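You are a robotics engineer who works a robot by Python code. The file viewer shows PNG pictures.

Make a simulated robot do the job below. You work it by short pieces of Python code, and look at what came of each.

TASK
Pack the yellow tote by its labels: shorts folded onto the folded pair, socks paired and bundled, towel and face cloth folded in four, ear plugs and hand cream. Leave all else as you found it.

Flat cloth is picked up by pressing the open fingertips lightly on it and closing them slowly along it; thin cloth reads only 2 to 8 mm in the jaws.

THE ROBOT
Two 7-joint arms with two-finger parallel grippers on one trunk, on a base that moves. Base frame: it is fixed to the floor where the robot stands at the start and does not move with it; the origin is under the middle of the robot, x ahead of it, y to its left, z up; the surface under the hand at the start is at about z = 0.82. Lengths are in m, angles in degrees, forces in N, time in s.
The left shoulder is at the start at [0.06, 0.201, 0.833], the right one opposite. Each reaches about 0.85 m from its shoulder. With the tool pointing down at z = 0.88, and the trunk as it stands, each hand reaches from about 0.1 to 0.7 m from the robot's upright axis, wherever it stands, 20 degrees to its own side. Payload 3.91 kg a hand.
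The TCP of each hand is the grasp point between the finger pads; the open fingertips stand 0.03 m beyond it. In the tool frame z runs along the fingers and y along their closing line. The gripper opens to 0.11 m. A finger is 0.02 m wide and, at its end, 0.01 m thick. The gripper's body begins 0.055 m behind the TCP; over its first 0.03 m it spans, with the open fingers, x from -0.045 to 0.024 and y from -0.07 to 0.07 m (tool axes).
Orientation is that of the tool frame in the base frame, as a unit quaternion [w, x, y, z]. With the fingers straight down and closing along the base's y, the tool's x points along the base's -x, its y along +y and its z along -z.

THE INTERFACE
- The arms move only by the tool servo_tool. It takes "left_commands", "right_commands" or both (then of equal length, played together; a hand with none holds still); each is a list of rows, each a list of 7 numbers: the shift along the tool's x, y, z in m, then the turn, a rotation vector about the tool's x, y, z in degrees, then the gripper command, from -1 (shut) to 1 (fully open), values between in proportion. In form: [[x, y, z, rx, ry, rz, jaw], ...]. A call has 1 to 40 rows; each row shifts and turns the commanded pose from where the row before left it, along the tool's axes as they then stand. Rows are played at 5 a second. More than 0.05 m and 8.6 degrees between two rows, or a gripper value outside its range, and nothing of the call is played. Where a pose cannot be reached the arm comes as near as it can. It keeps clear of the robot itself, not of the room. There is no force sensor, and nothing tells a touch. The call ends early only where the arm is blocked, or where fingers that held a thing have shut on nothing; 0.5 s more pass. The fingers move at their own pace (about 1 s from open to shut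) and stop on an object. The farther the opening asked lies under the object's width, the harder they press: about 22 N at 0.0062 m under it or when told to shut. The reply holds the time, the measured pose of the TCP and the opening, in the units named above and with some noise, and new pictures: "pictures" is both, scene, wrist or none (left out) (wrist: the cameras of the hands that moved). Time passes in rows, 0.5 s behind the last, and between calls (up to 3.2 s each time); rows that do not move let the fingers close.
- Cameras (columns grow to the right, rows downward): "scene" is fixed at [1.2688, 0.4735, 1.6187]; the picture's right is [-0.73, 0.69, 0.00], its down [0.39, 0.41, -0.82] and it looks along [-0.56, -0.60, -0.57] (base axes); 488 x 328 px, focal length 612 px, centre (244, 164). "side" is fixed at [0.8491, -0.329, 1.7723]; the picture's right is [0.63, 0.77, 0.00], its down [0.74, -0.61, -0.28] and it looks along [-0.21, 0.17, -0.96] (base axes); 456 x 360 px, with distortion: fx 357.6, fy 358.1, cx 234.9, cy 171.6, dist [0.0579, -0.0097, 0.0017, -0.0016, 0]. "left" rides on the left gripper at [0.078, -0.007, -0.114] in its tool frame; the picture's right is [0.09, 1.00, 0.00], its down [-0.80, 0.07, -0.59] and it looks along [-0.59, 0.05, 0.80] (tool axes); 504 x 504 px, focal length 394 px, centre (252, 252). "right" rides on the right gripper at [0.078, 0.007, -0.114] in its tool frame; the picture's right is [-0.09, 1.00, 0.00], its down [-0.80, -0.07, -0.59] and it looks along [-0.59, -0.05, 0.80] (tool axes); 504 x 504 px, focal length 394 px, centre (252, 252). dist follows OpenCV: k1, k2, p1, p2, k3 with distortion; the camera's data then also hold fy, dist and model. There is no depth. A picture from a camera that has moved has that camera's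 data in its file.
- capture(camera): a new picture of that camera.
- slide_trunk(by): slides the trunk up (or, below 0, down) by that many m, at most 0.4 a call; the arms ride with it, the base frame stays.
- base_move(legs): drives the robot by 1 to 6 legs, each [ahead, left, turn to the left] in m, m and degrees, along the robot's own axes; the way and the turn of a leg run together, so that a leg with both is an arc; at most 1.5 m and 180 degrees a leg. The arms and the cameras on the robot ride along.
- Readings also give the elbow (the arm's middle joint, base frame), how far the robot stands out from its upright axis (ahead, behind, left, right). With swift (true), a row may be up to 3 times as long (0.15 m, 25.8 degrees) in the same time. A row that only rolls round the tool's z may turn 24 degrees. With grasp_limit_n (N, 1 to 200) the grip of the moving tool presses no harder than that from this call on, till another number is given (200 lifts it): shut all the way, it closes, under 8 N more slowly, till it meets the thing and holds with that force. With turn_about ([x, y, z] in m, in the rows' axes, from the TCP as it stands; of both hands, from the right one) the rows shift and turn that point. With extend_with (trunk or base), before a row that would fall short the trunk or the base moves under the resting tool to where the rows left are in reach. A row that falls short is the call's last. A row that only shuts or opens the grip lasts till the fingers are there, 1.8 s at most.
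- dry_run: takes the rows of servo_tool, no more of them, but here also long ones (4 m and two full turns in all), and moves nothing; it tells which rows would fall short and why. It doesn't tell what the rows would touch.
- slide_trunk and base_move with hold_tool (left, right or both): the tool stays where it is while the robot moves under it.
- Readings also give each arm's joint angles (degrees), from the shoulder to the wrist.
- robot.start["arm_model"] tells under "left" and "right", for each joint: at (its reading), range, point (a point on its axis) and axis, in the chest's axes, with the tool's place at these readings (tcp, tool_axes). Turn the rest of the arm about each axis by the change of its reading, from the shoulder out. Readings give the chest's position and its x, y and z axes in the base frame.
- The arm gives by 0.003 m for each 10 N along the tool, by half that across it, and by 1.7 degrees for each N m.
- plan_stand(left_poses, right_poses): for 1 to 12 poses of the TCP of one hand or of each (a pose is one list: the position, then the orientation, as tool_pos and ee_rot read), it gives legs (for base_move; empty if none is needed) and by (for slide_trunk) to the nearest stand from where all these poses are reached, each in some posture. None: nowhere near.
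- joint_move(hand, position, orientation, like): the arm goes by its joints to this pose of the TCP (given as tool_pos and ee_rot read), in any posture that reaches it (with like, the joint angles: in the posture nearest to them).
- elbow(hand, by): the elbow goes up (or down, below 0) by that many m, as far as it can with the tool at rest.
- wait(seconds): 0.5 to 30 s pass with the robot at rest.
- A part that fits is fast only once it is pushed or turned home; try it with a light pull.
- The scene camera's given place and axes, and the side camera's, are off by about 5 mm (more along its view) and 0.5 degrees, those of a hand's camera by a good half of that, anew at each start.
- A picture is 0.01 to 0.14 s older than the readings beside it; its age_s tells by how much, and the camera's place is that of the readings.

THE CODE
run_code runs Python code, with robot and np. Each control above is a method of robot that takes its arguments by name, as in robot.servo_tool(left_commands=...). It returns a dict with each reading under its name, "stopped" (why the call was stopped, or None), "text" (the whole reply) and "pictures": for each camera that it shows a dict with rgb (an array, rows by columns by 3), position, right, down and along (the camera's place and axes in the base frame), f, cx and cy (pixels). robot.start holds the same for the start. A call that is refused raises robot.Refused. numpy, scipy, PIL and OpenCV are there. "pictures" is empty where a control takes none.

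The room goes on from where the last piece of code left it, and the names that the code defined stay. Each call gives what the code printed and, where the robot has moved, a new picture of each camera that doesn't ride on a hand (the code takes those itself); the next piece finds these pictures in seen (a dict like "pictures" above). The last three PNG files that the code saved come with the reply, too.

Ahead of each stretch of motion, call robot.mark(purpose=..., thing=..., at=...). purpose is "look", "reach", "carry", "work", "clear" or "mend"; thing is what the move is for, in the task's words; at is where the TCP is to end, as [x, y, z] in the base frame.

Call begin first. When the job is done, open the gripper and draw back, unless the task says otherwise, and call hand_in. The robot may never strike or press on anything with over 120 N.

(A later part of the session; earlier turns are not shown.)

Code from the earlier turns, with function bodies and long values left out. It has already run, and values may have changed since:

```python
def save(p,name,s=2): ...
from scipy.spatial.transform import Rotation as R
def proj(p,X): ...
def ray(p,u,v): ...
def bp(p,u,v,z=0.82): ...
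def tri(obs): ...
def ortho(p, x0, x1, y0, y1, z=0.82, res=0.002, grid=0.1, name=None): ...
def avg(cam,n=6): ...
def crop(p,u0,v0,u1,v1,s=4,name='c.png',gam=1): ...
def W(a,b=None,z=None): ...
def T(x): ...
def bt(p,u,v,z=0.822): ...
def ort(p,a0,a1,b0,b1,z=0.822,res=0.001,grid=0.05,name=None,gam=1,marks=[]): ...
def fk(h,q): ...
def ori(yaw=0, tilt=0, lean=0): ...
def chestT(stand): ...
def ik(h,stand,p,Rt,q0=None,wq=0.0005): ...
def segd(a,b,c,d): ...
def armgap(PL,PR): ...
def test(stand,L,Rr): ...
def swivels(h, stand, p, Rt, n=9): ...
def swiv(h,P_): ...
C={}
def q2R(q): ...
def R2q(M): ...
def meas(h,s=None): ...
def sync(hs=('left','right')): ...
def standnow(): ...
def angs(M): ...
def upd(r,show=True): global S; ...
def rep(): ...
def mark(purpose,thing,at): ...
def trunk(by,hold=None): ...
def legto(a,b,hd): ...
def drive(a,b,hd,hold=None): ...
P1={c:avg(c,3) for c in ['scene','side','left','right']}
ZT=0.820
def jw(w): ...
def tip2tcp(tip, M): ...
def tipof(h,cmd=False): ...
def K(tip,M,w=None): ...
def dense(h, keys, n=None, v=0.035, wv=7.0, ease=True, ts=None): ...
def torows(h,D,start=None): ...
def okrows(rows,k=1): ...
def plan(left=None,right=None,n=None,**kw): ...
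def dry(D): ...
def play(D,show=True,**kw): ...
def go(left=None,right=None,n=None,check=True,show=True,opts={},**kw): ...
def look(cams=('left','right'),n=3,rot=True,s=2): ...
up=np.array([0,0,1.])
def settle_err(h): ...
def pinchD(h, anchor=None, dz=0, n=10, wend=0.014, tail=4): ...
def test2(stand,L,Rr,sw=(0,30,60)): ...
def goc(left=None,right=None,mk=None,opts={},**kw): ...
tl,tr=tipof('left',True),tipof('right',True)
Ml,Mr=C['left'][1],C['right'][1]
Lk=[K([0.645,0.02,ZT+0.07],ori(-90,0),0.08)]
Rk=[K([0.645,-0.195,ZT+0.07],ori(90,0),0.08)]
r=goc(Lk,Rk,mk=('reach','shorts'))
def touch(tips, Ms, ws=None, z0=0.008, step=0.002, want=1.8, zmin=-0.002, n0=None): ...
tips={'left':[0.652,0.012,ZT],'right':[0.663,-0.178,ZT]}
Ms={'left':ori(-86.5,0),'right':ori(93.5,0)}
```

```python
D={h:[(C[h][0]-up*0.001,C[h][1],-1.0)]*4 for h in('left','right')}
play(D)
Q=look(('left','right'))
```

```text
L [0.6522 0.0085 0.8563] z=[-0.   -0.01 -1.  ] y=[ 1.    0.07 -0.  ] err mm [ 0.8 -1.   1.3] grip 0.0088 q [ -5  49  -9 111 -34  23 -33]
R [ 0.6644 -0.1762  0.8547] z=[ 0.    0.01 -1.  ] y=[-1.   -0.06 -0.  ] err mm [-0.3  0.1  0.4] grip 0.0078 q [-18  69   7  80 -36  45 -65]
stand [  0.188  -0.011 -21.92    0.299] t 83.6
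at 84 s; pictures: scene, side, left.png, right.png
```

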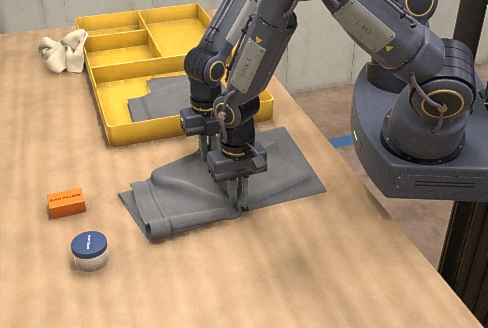

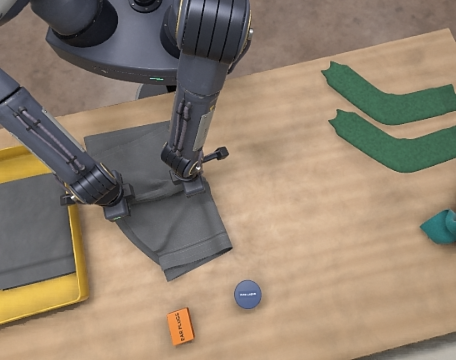

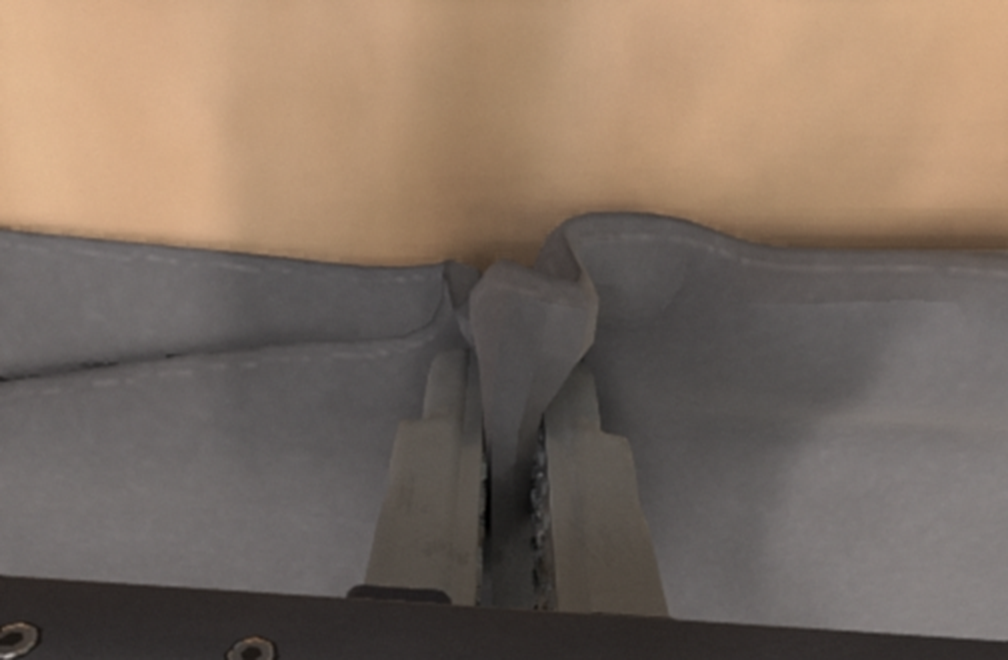

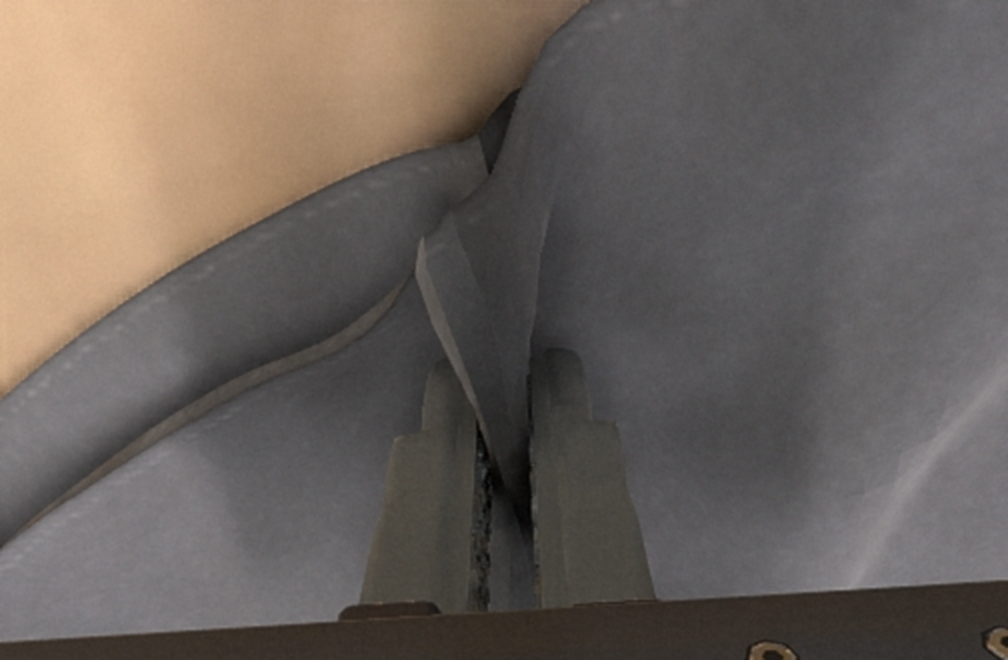

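```python
Lk=[K([0.655,0.010,ZT+0.12],ori(-88,0),0)]
Rk=[K([0.660,-0.178,ZT+0.12],ori(92,0),0)]
r=goc(Lk,Rk,n=9,mk=('carry','shorts'))
if r: Q=look(('scene','left','right'))
```

```text
DRY 9 rows: every row is in reach
L [0.6553 0.0099 0.9688] z=[ 0.  0. -1.] y=[1.   0.03 0.  ] err mm [ 0.3 -0.1 -1.2] grip 0.0083 q [ -6  32  -2 112 -29  42 -40]
R [ 0.6601 -0.1776  0.9694] z=[ 0.  0. -1.] y=[-1.   -0.03 -0.  ] err mm [ 0.1  0.4 -0.6] grip 0.0078 q [-20  56  10  82 -32  57 -66]
stand [  0.188  -0.011 -21.92    0.299] t 85.9
at 86 s; pictures: scene, side, scene.png, left.png, right.png
```

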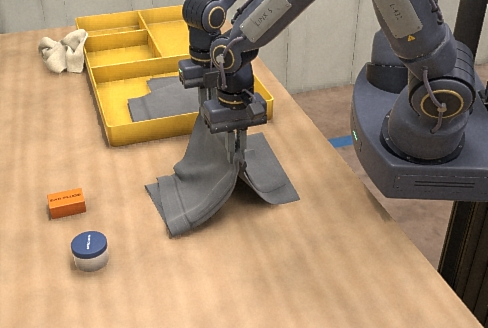

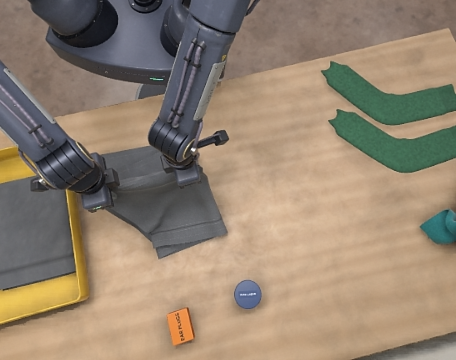

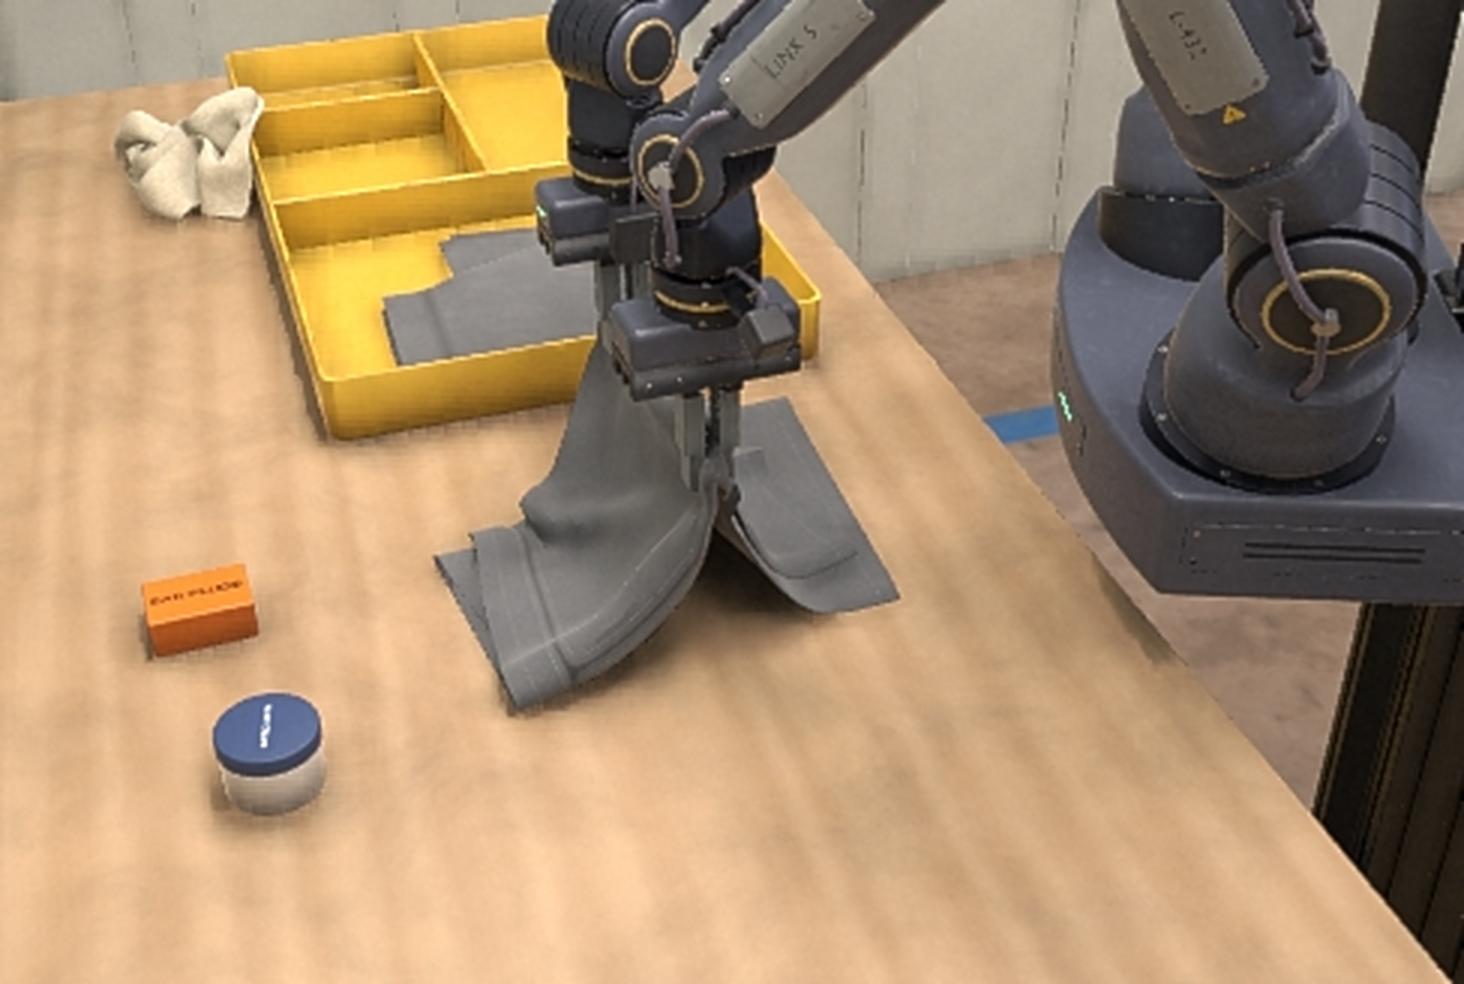

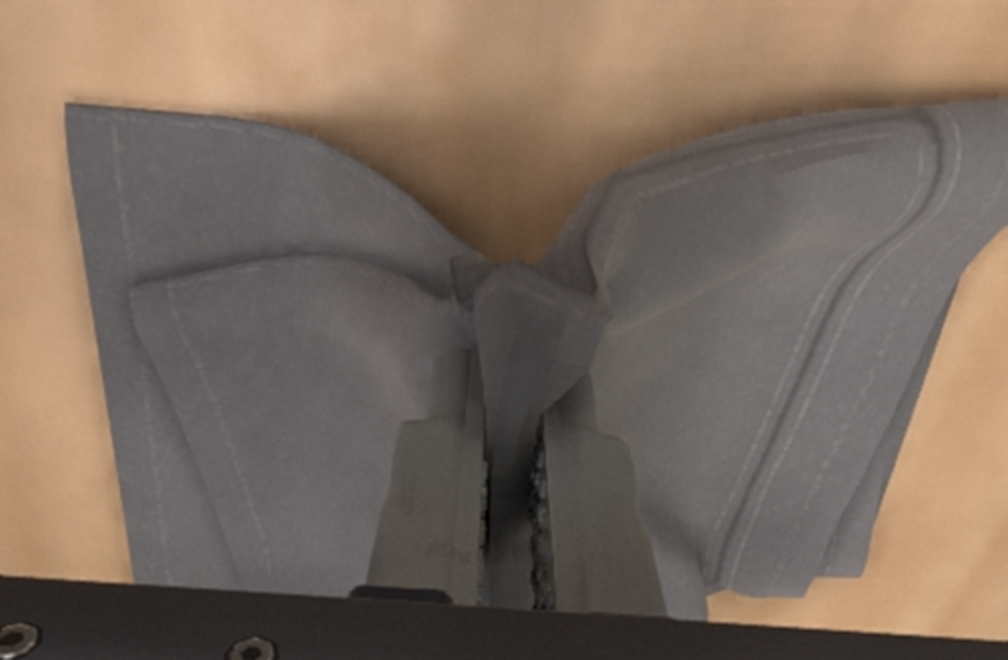

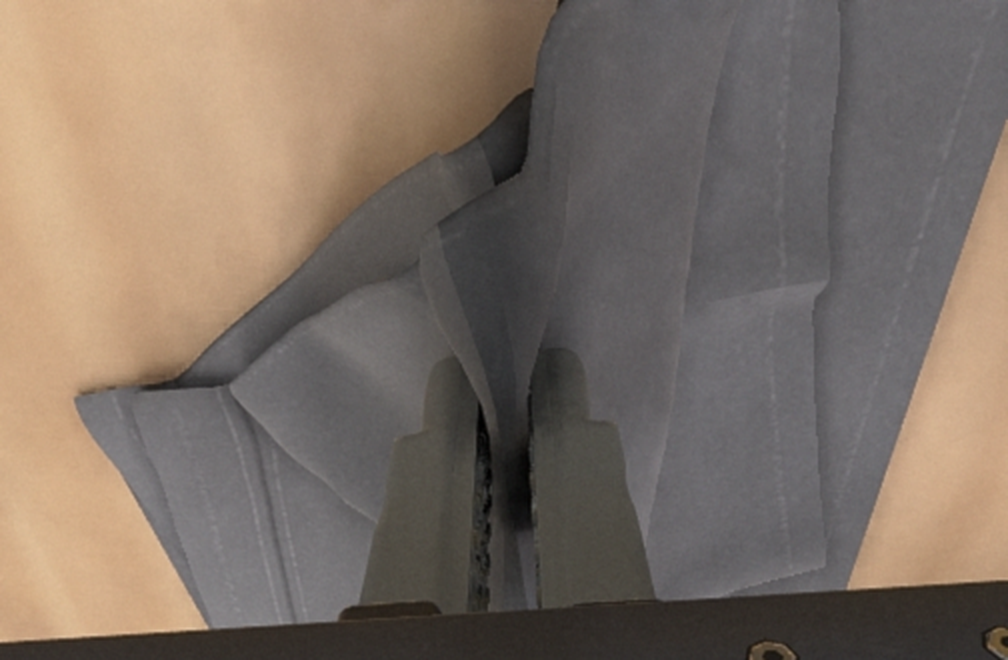

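```python
def xfer(st_from,st_to,tip,M):
    # pose given for stand st_to, expressed for stand st_from (same pose relative to the robot)
    Rz=R.from_euler('z',st_from[2]-st_to[2],degrees=True).as_matrix()
    p=Rz@(np.array(tip,float)-[st_to[0],st_to[1],0])+[st_from[0],st_from[1],0]
    return p,Rz@M
stB=(0.15,-0.44,0); st=standnow()
pl,Ml=xfer(st,stB,[0.73,-0.35,ZT+0.32],ori(-90,0)); pr,Mr=xfer(st,stB,[0.73,-0.54,ZT+0.32],ori(90,0))
print(pl,pr)
Lk=[K([0.662,0.0,ZT+0.24],ori(-92,0)),K(pl,Ml)]
Rk=[K([0.657,-0.189,ZT+0.24],ori(88,0)),K(pr,Mr)]
r=goc(Lk,Rk,n=16,mk=('carry','shorts'))
if r:
    mark('carry','shorts',[0.73,-0.35,ZT+0.35])
    drive(*stB)
    Q=look(('scene','left','right'))
```

```text
[ 0.7594 -0.1439  1.14  ] [ 0.6884 -0.3202  1.14  ]
DRY 16 rows: every row is in reach
L [ 0.7594 -0.1454  1.1691] z=[-0. -0. -1.] y=[ 0.93 -0.37 -0.  ] err mm [ 0.1 -1.5 -0.9] grip 0.0083 q [-16  46   9  53 -25  90 -66]
R [ 0.6889 -0.3202  1.1684] z=[-0.01 -0.   -1.  ] y=[-0.93  0.37  0.01] err mm [ 0.4 -0.  -1.6] grip 0.0078 q [-16  45   8  54 -24  90 -66]
stand [  0.188  -0.011 -21.92    0.299] t 89.7
leg [ 0.045 -0.431 21.92 ]
L [ 0.7316 -0.3503  1.1688] z=[-0.  0. -1.] y=[ 1. -0. -0.] err mm [0. 0. 0.] grip 0.0083 q [-16  46   9  53 -25  90 -66]
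R [ 0.7316 -0.5387  1.1686] z=[-0. -0. -1.] y=[-1.  0.  0.] err mm [0. 0. 0.] grip 0.0078 q [-16  45   8  54 -24  90 -66]
stand [ 0.154 -0.441  0.28   0.299] t 92.7
at 94 s; pictures: scene, side, scene.png, left.png, right.png
```

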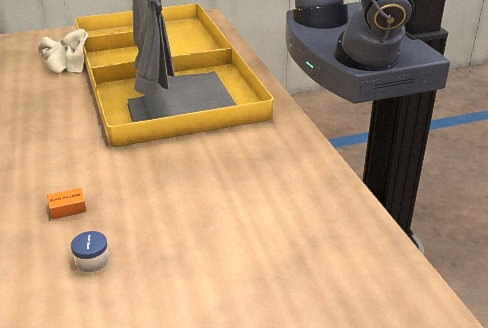

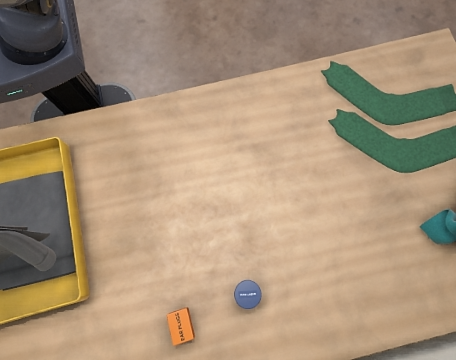

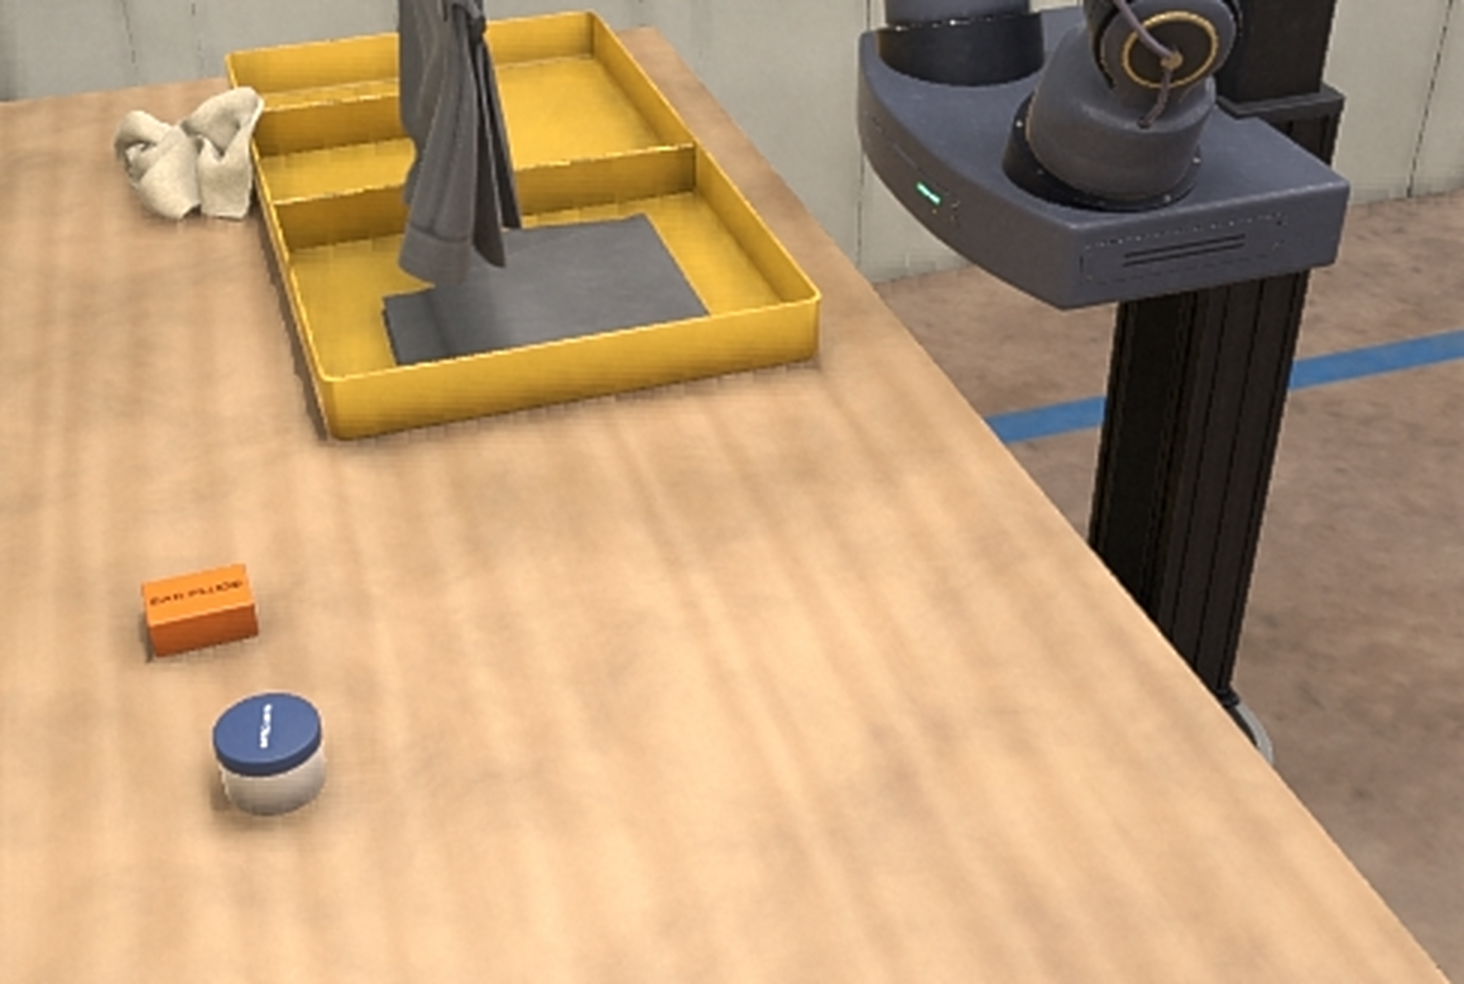

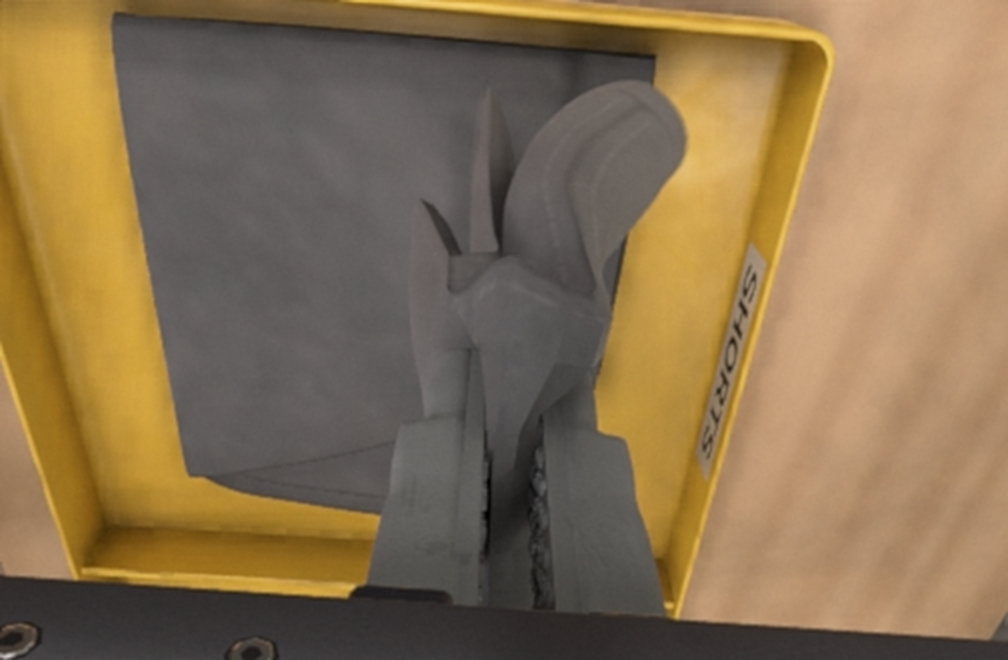

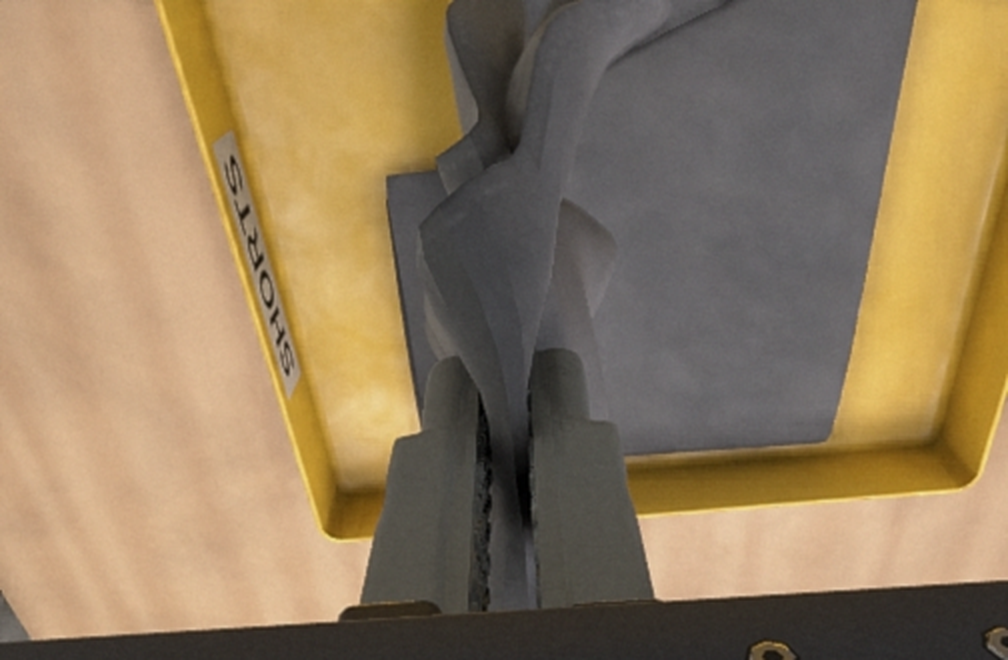

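```python
Q['side']=avg('side',3)
def t3(*obs):
    X,e=tri(obs); print(T(X),[list(map(float,x)) for x in e]); return T(X)
L_,R_,Sc,Sd=Q['left'],Q['right'],Q['scene'],Q['side']
print('pair near-left');t3((L_,114/2,15/2),(R_,830/2,440/2))
print('pair far-left');t3((L_,655/2,56/2),(P1['right'],258/2,389/2))
print('pair near-right');t3((L_,189/2,475/2),(Sc,645/3,214/3))
print('pair far-right');t3((R_,387/2,175/2),(Sc,384/3,297/3))
print('rim far-left');t3((L_,829/2,48/2),(R_,328/2,537/2))
print('rim near-left');t3((R_,975/2,485/2),(Sc,818/3,296/3))
print('divider near');t3((L_,78/2,572/2),(Sc,695/3,146/3))
print('divider far');t3((L_,683/2,606/2),(Sc,274/3,205/3))
print('lower leg inner corner');t3((L_,489/2,88/2),(Sc,504/3,266/3))
print('upper leg inner corner');t3((L_,421/2,200/2),(Sc,521/3,229/3))
print('waist centre');t3((L_,660/2,92/2),(Sc,440/3,287/3))
ort(L_,0.42,0.92,-0.68,-0.26,z=0.838,res=0.0007,name='o1.png')
ort(R_,0.42,0.92,-0.68,-0.26,z=0.838,res=0.0007,name='o2.png')
crop(Sc,90,0,220,130,7,'c.png',0.7)
```

```text
pair near-left
[ 0.5365 -0.3237  0.8367] [[-3.5, -0.1], [-2.5, -0.2]]
pair far-left
[ 0.8064 -0.3186  0.8193] [[0.3, -1.0], [-0.5, -0.2]]
pair near-right
[ 0.526  -0.6031  0.8241] [[-3.2, 0.2], [-1.3, 0.6]]
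pair far-right
[ 0.7942 -0.5117  0.8275] [[2.8, 0.2], [-1.1, -0.1]]
rim far-left
[ 0.8703 -0.3036  0.8774] [[-2.8, -0.3], [-1.8, 0.6]]
rim near-left
[ 0.4541 -0.3069  0.8764] [[0.1, 0.1], [-0.0, 0.0]]
divider near
[ 0.4502 -0.6729  0.8561] [[-1.2, 0.3], [-0.4, 0.3]]
divider far
[ 0.8747 -0.6386  0.8775] [[-5.1, -4.5], [-3.0, -1.9]]
lower leg inner corner
[ 0.7191 -0.3227  0.94  ] [[-5.1, -1.6], [-1.7, 0.0]]
upper leg inner corner
[ 0.6948 -0.365   0.9484] [[-4.5, -1.2], [-1.5, 0.1]]
waist centre
[ 0.779  -0.3164  0.9368] [[-13.3, -5.9], [-4.9, -0.8]]
at 95 s; pictures: o1.png, o2.png, c.png
```

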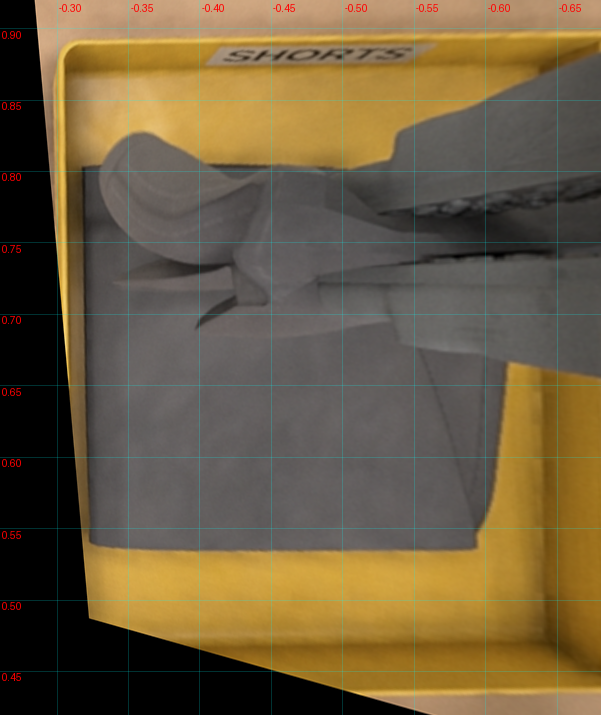

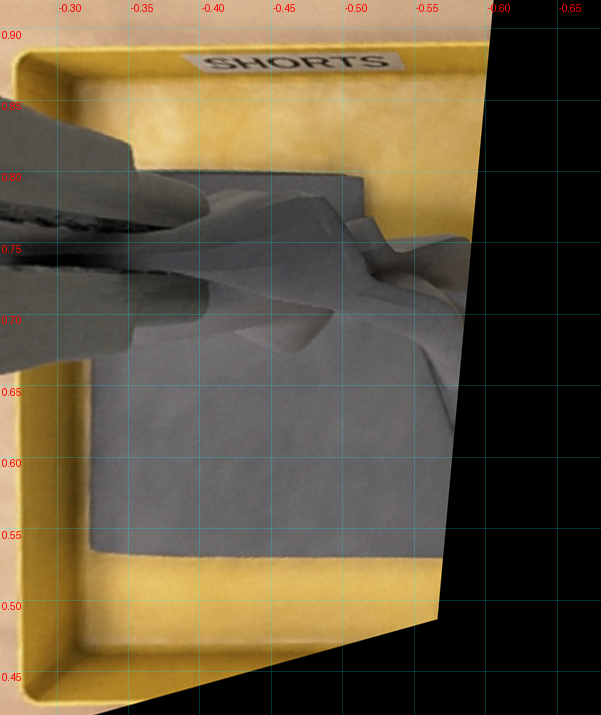

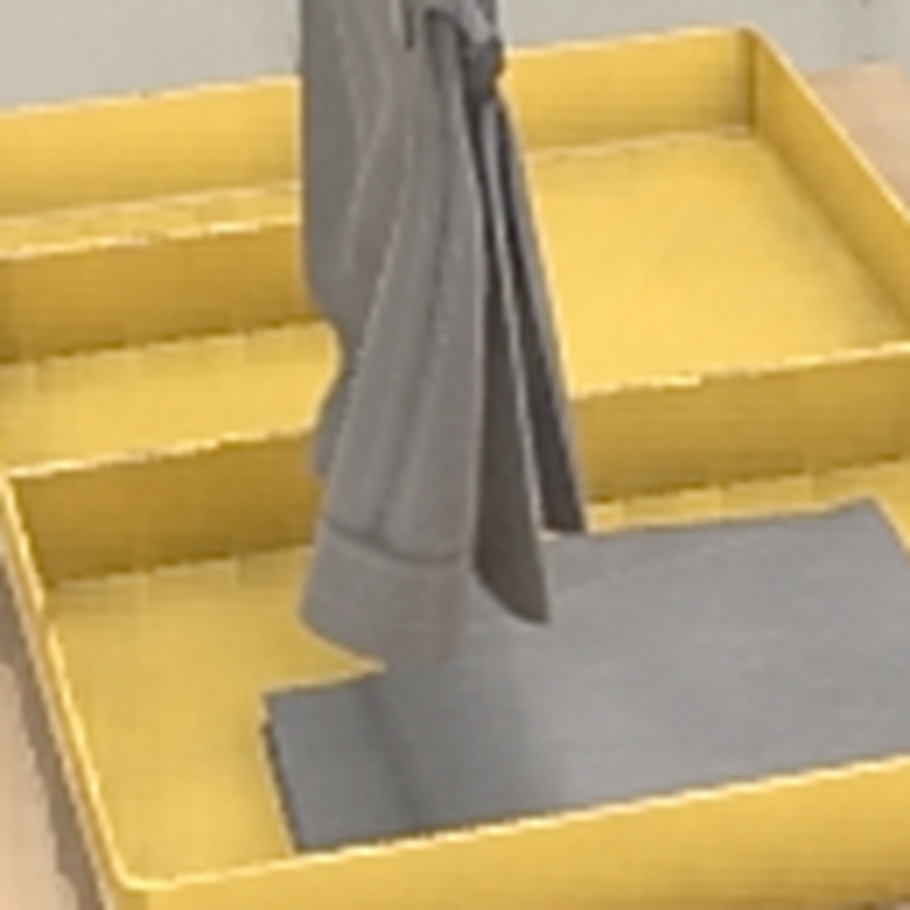

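```python
ZP=0.835
def two(a,h,ln,w=None,bl=-0.352,br=-0.541):
    return K([a,bl,ZP+h],ori(-90,0,ln),w),K([a,br,ZP+h],ori(90,0,-ln),w)
ks=[two(0.80,0.26,10),two(0.805,0.215,12),two(0.745,0.19,16),two(0.67,0.125,22)]
r=goc([k[0] for k in ks],[k[1] for k in ks],n=20,mk=('carry','shorts'))
if r: Q=look(('scene','left','right'))
```

```text
DRY 20 rows: every row is in reach
L [ 0.6592 -0.3519  0.9878] z=[ 0.37 -0.01 -0.93] y=[ 0.93 -0.    0.37] err mm [ 0.5  0.1 -0. ] grip 0.0083 q [-24  39  -8 107 -48  27 -33]
R [ 0.6587 -0.5408  0.9874] z=[ 0.37 -0.   -0.93] y=[-0.93  0.   -0.37] err mm [-0.   0.2 -0.4] grip 0.0075 q [-24  38  -9 108 -48  26 -35]
stand [ 0.154 -0.44   0.28   0.299] t 99.4
at 99 s; pictures: scene, side, scene.png, left.png, right.png
```

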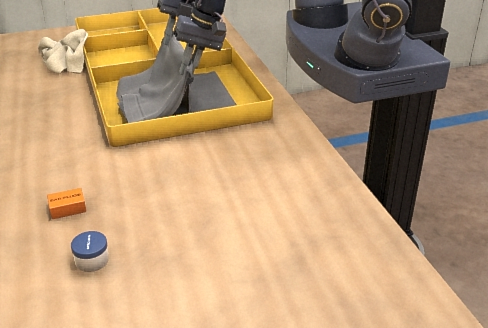

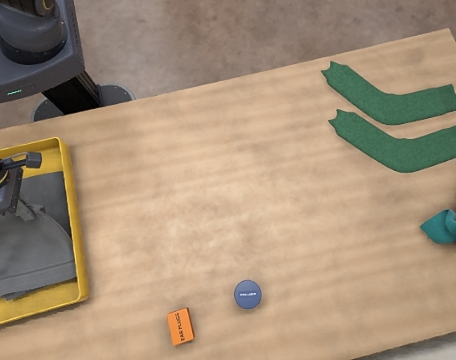

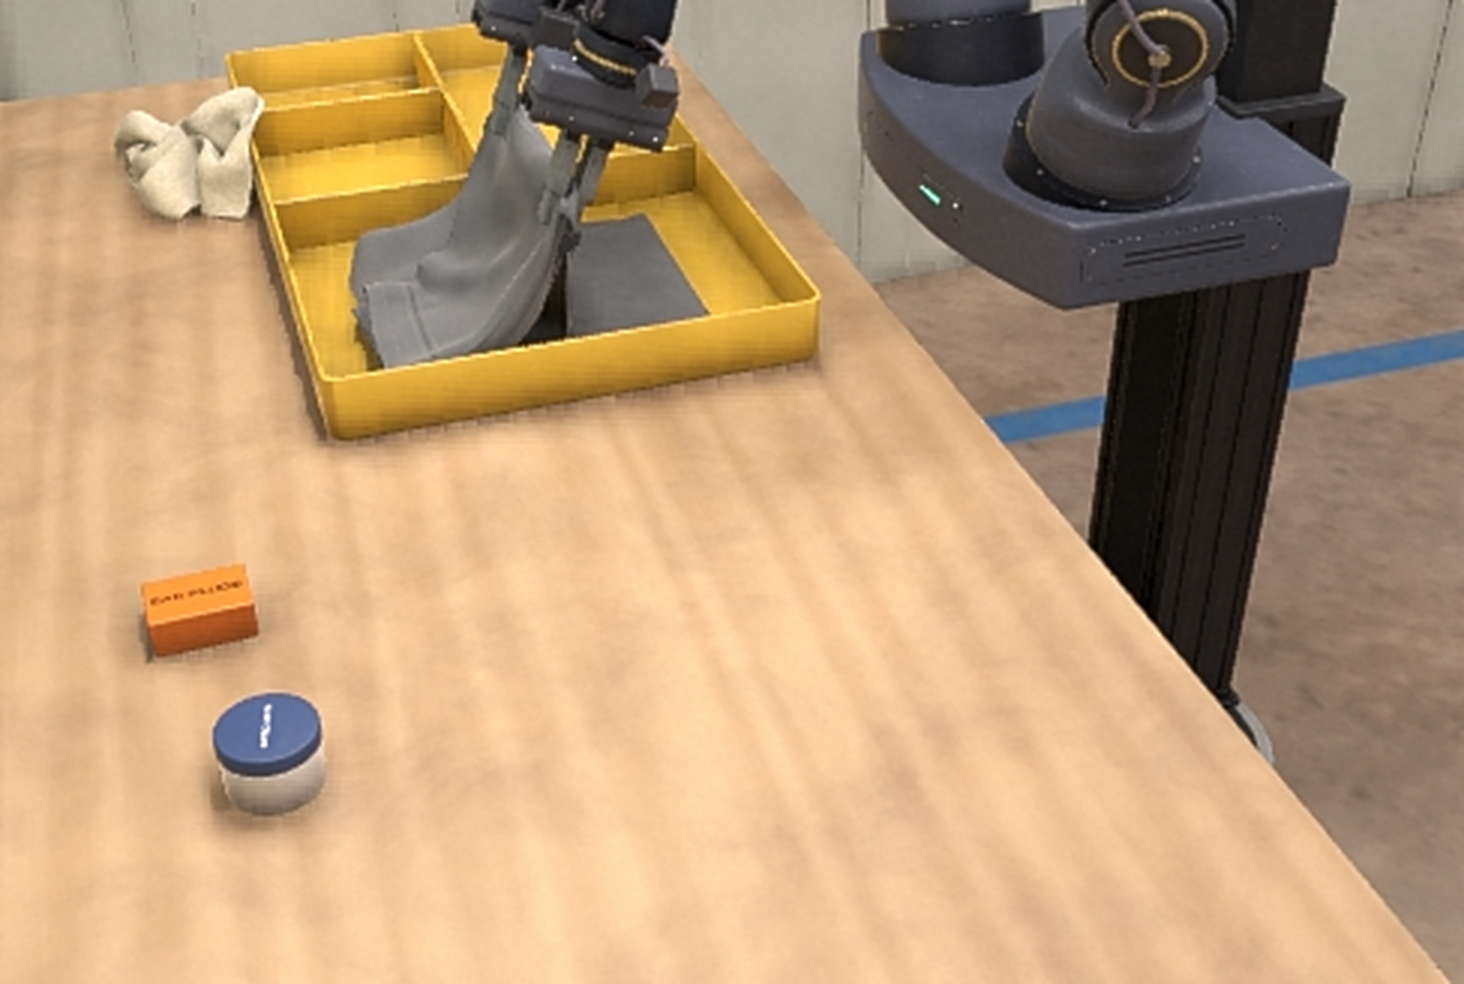

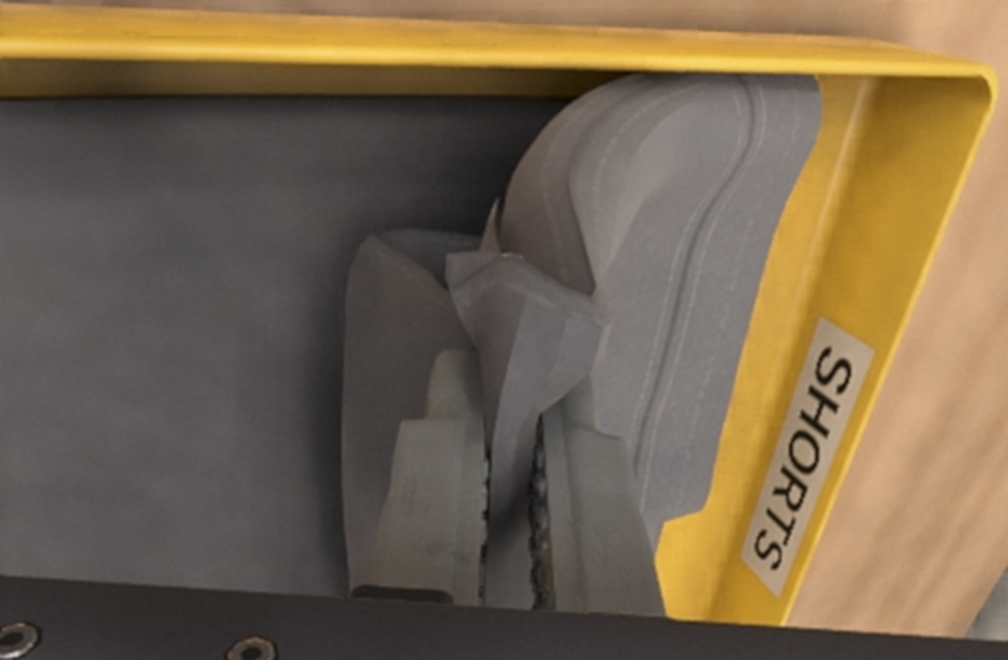

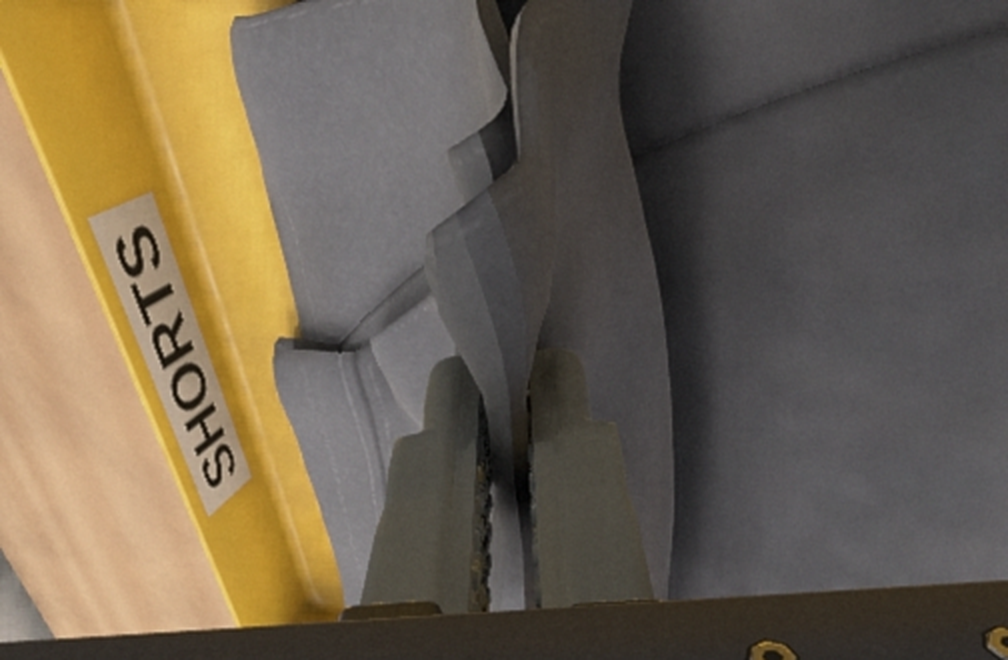

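```python
ks=[two(0.612,0.078,27,None,-0.356,-0.545),two(0.565,0.036,30,None,-0.358,-0.547)]
r=goc([k[0] for k in ks],[k[1] for k in ks],n=10,mk=('carry','shorts'))
if r: Q=look(('scene','left','right'))
```

```text
DRY 10 rows: every row is in reach
L [ 0.55   -0.3579  0.8971] z=[ 0.5  -0.   -0.87] y=[ 0.87 -0.    0.5 ] err mm [-0.   0.1  0.1] grip 0.0083 q [ -22   50    0  131 -129   36   56]
R [ 0.5501 -0.5464  0.897 ] z=[ 0.5  -0.   -0.87] y=[-0.87 -0.01 -0.5 ] err mm [0.1 0.6 0. ] grip 0.0073 q [-67  73 -56 133 -39 -30 -12]
stand [ 0.154 -0.44   0.28   0.299] t 102.4
at 102 s; pictures: scene, side, scene.png, left.png, right.png
```

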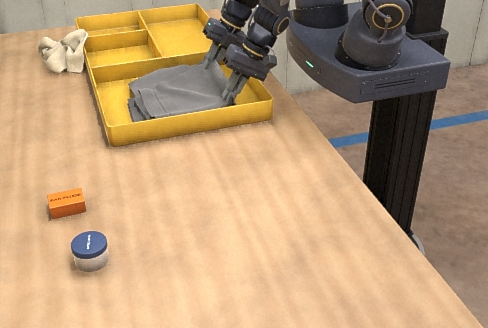

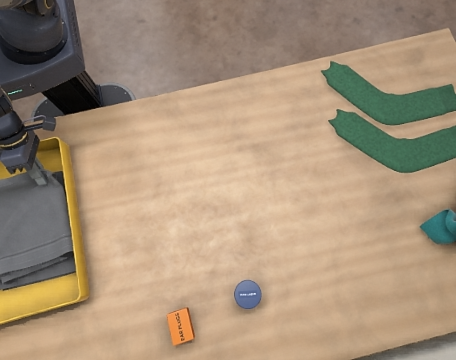

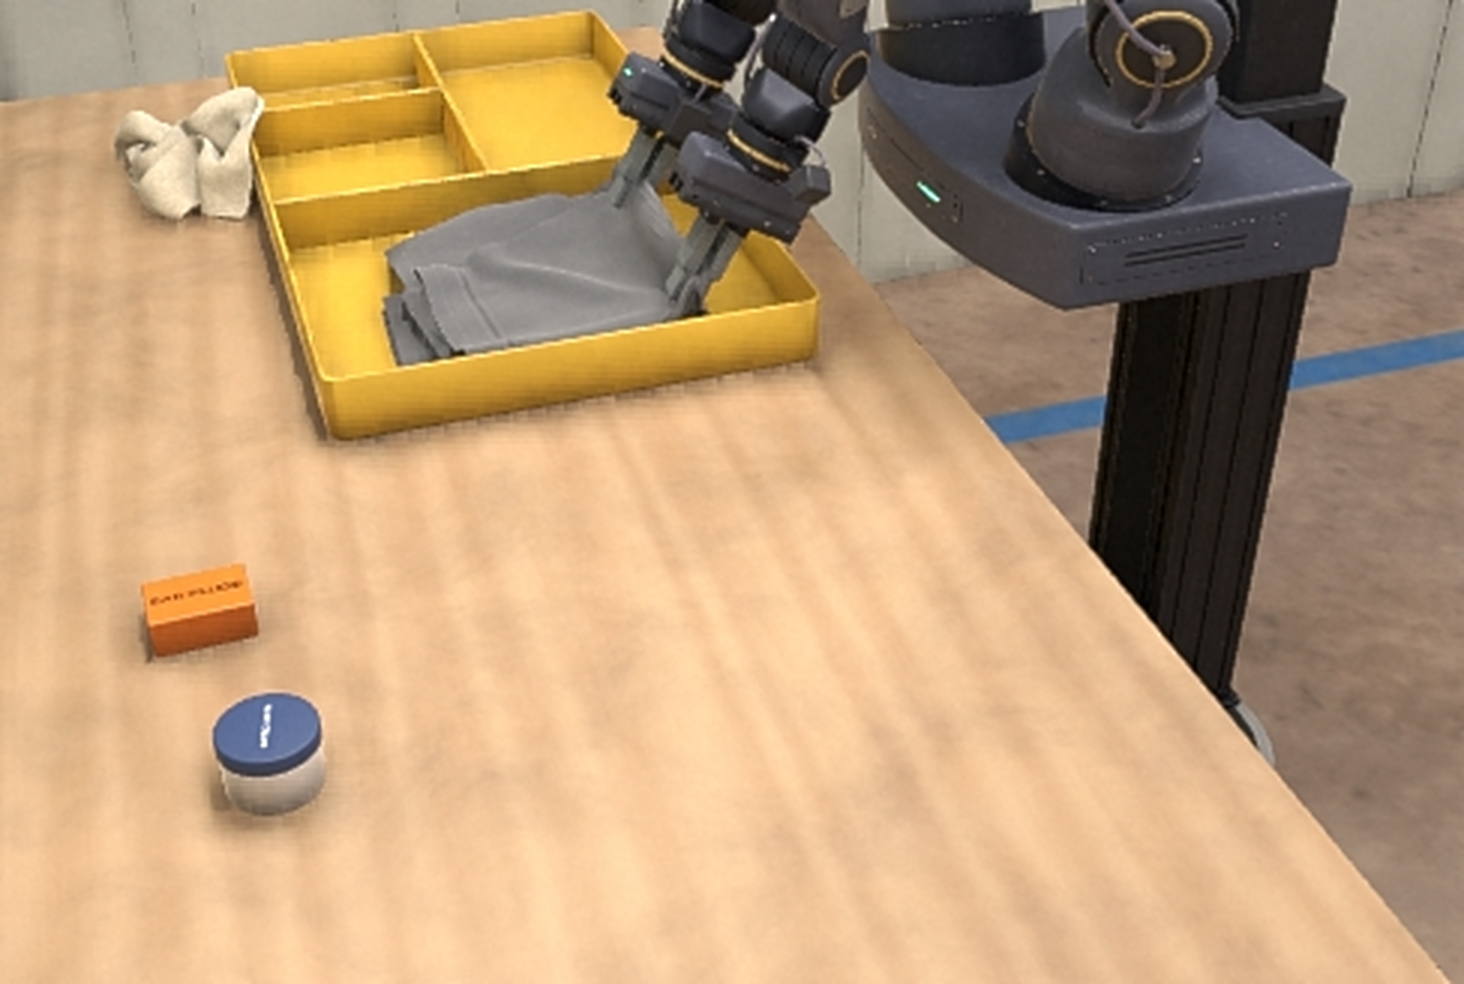

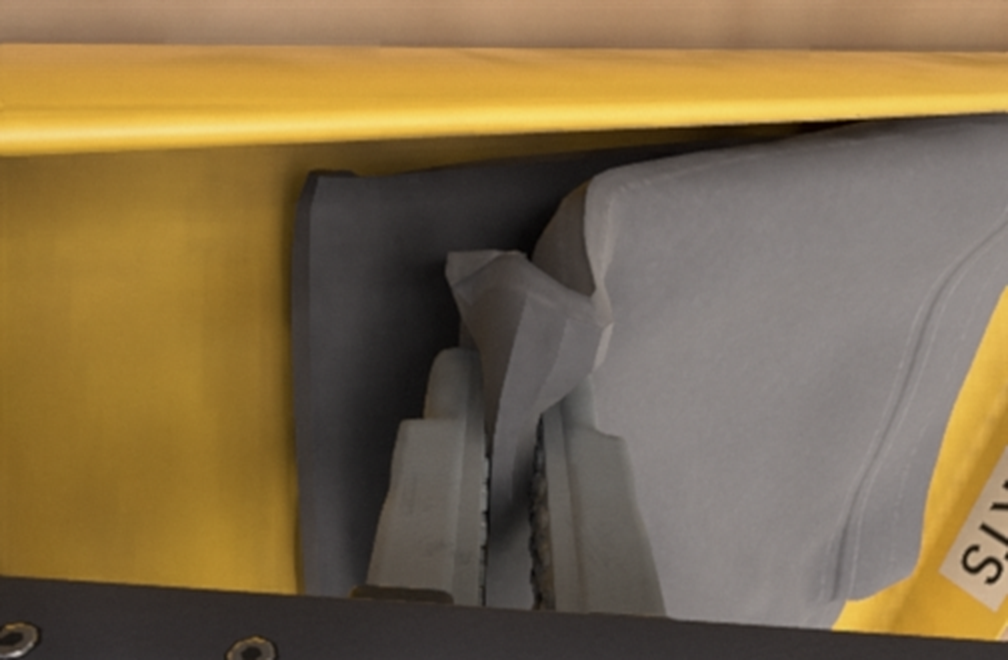

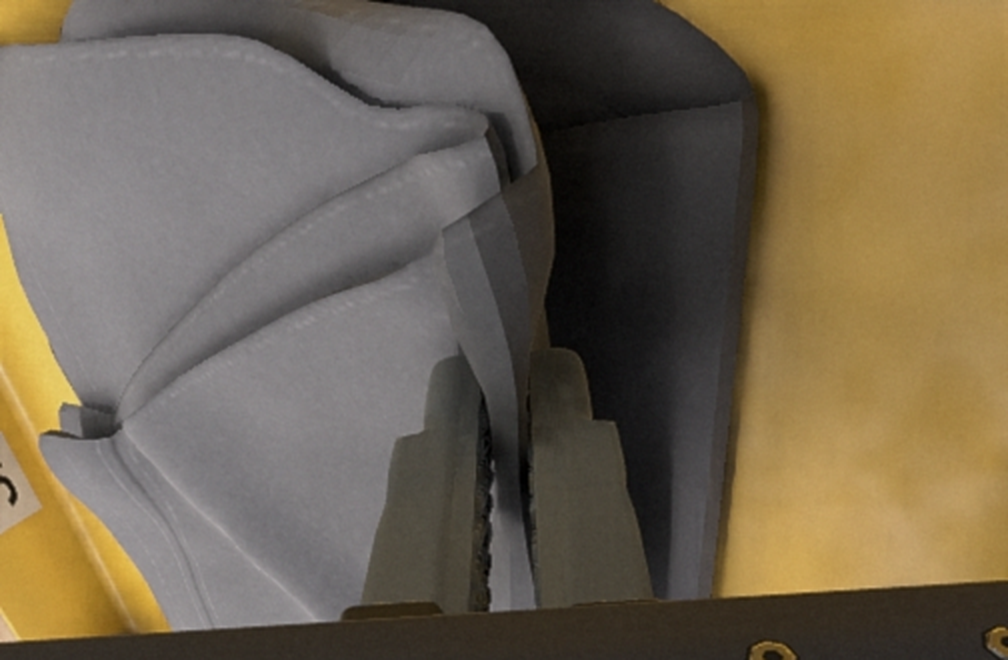

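```python
ks=[two(0.565,0.036,30,0.05,-0.358,-0.547),two(0.535,0.10,24,0.06,-0.358,-0.547)]
r=goc([k[0] for k in ks],[k[1] for k in ks],n=9,ts=[0.5,1],mk=('clear','shorts'))
if r:
    Lk=[K([0.60,-0.31,ZT+0.22],ori(-60,0,8)),K([0.66,-0.22,ZT+0.27],ori(-15,0,0),0.06)]
    Rk=[K([0.58,-0.56,ZT+0.24],ori(45,0,-8)),K([0.62,-0.55,ZT+0.33],ori(-40,22,0),0.06)]
    r=goc(Lk,Rk,mk=('reach','socks'))
    Q=look(('scene','left','right'))
```

```text
DRY 9 rows: every row is in reach
L [ 0.5228 -0.357   0.9625] z=[ 0.41 -0.   -0.91] y=[0.91 0.   0.41] err mm [0.  1.  0.1] grip 0.0593 q [-35  34  -8 134 -92  23  24]
R [ 0.5227 -0.5471  0.9623] z=[ 0.41  0.   -0.91] y=[-0.91 -0.   -0.41] err mm [-0.1 -0.1 -0.1] grip 0.0598 q [-65  43 -49 136 -59  -4  -6]
stand [ 0.154 -0.44   0.28   0.299] t 105.1
DRY 23 rows: every row is in reach
L [ 0.6596 -0.2197  1.1202] z=[ 0.  0. -1.] y=[0.26 0.97 0.  ] err mm [-0.4  0.3  0.2] grip 0.0593 q [-10  28  -4  83 -19  72  -3]
R [ 0.6113 -0.542   1.1812] z=[ 0.29 -0.25 -0.93] y=[ 0.64  0.77 -0.  ] err mm [-0.1  0.8 -0.4] grip 0.0598 q [-61  25 -37  95 -26  66  75]
stand [ 0.154 -0.44   0.28   0.299] t 110.3
at 110 s; pictures: scene, side, scene.png, left.png, right.png
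```

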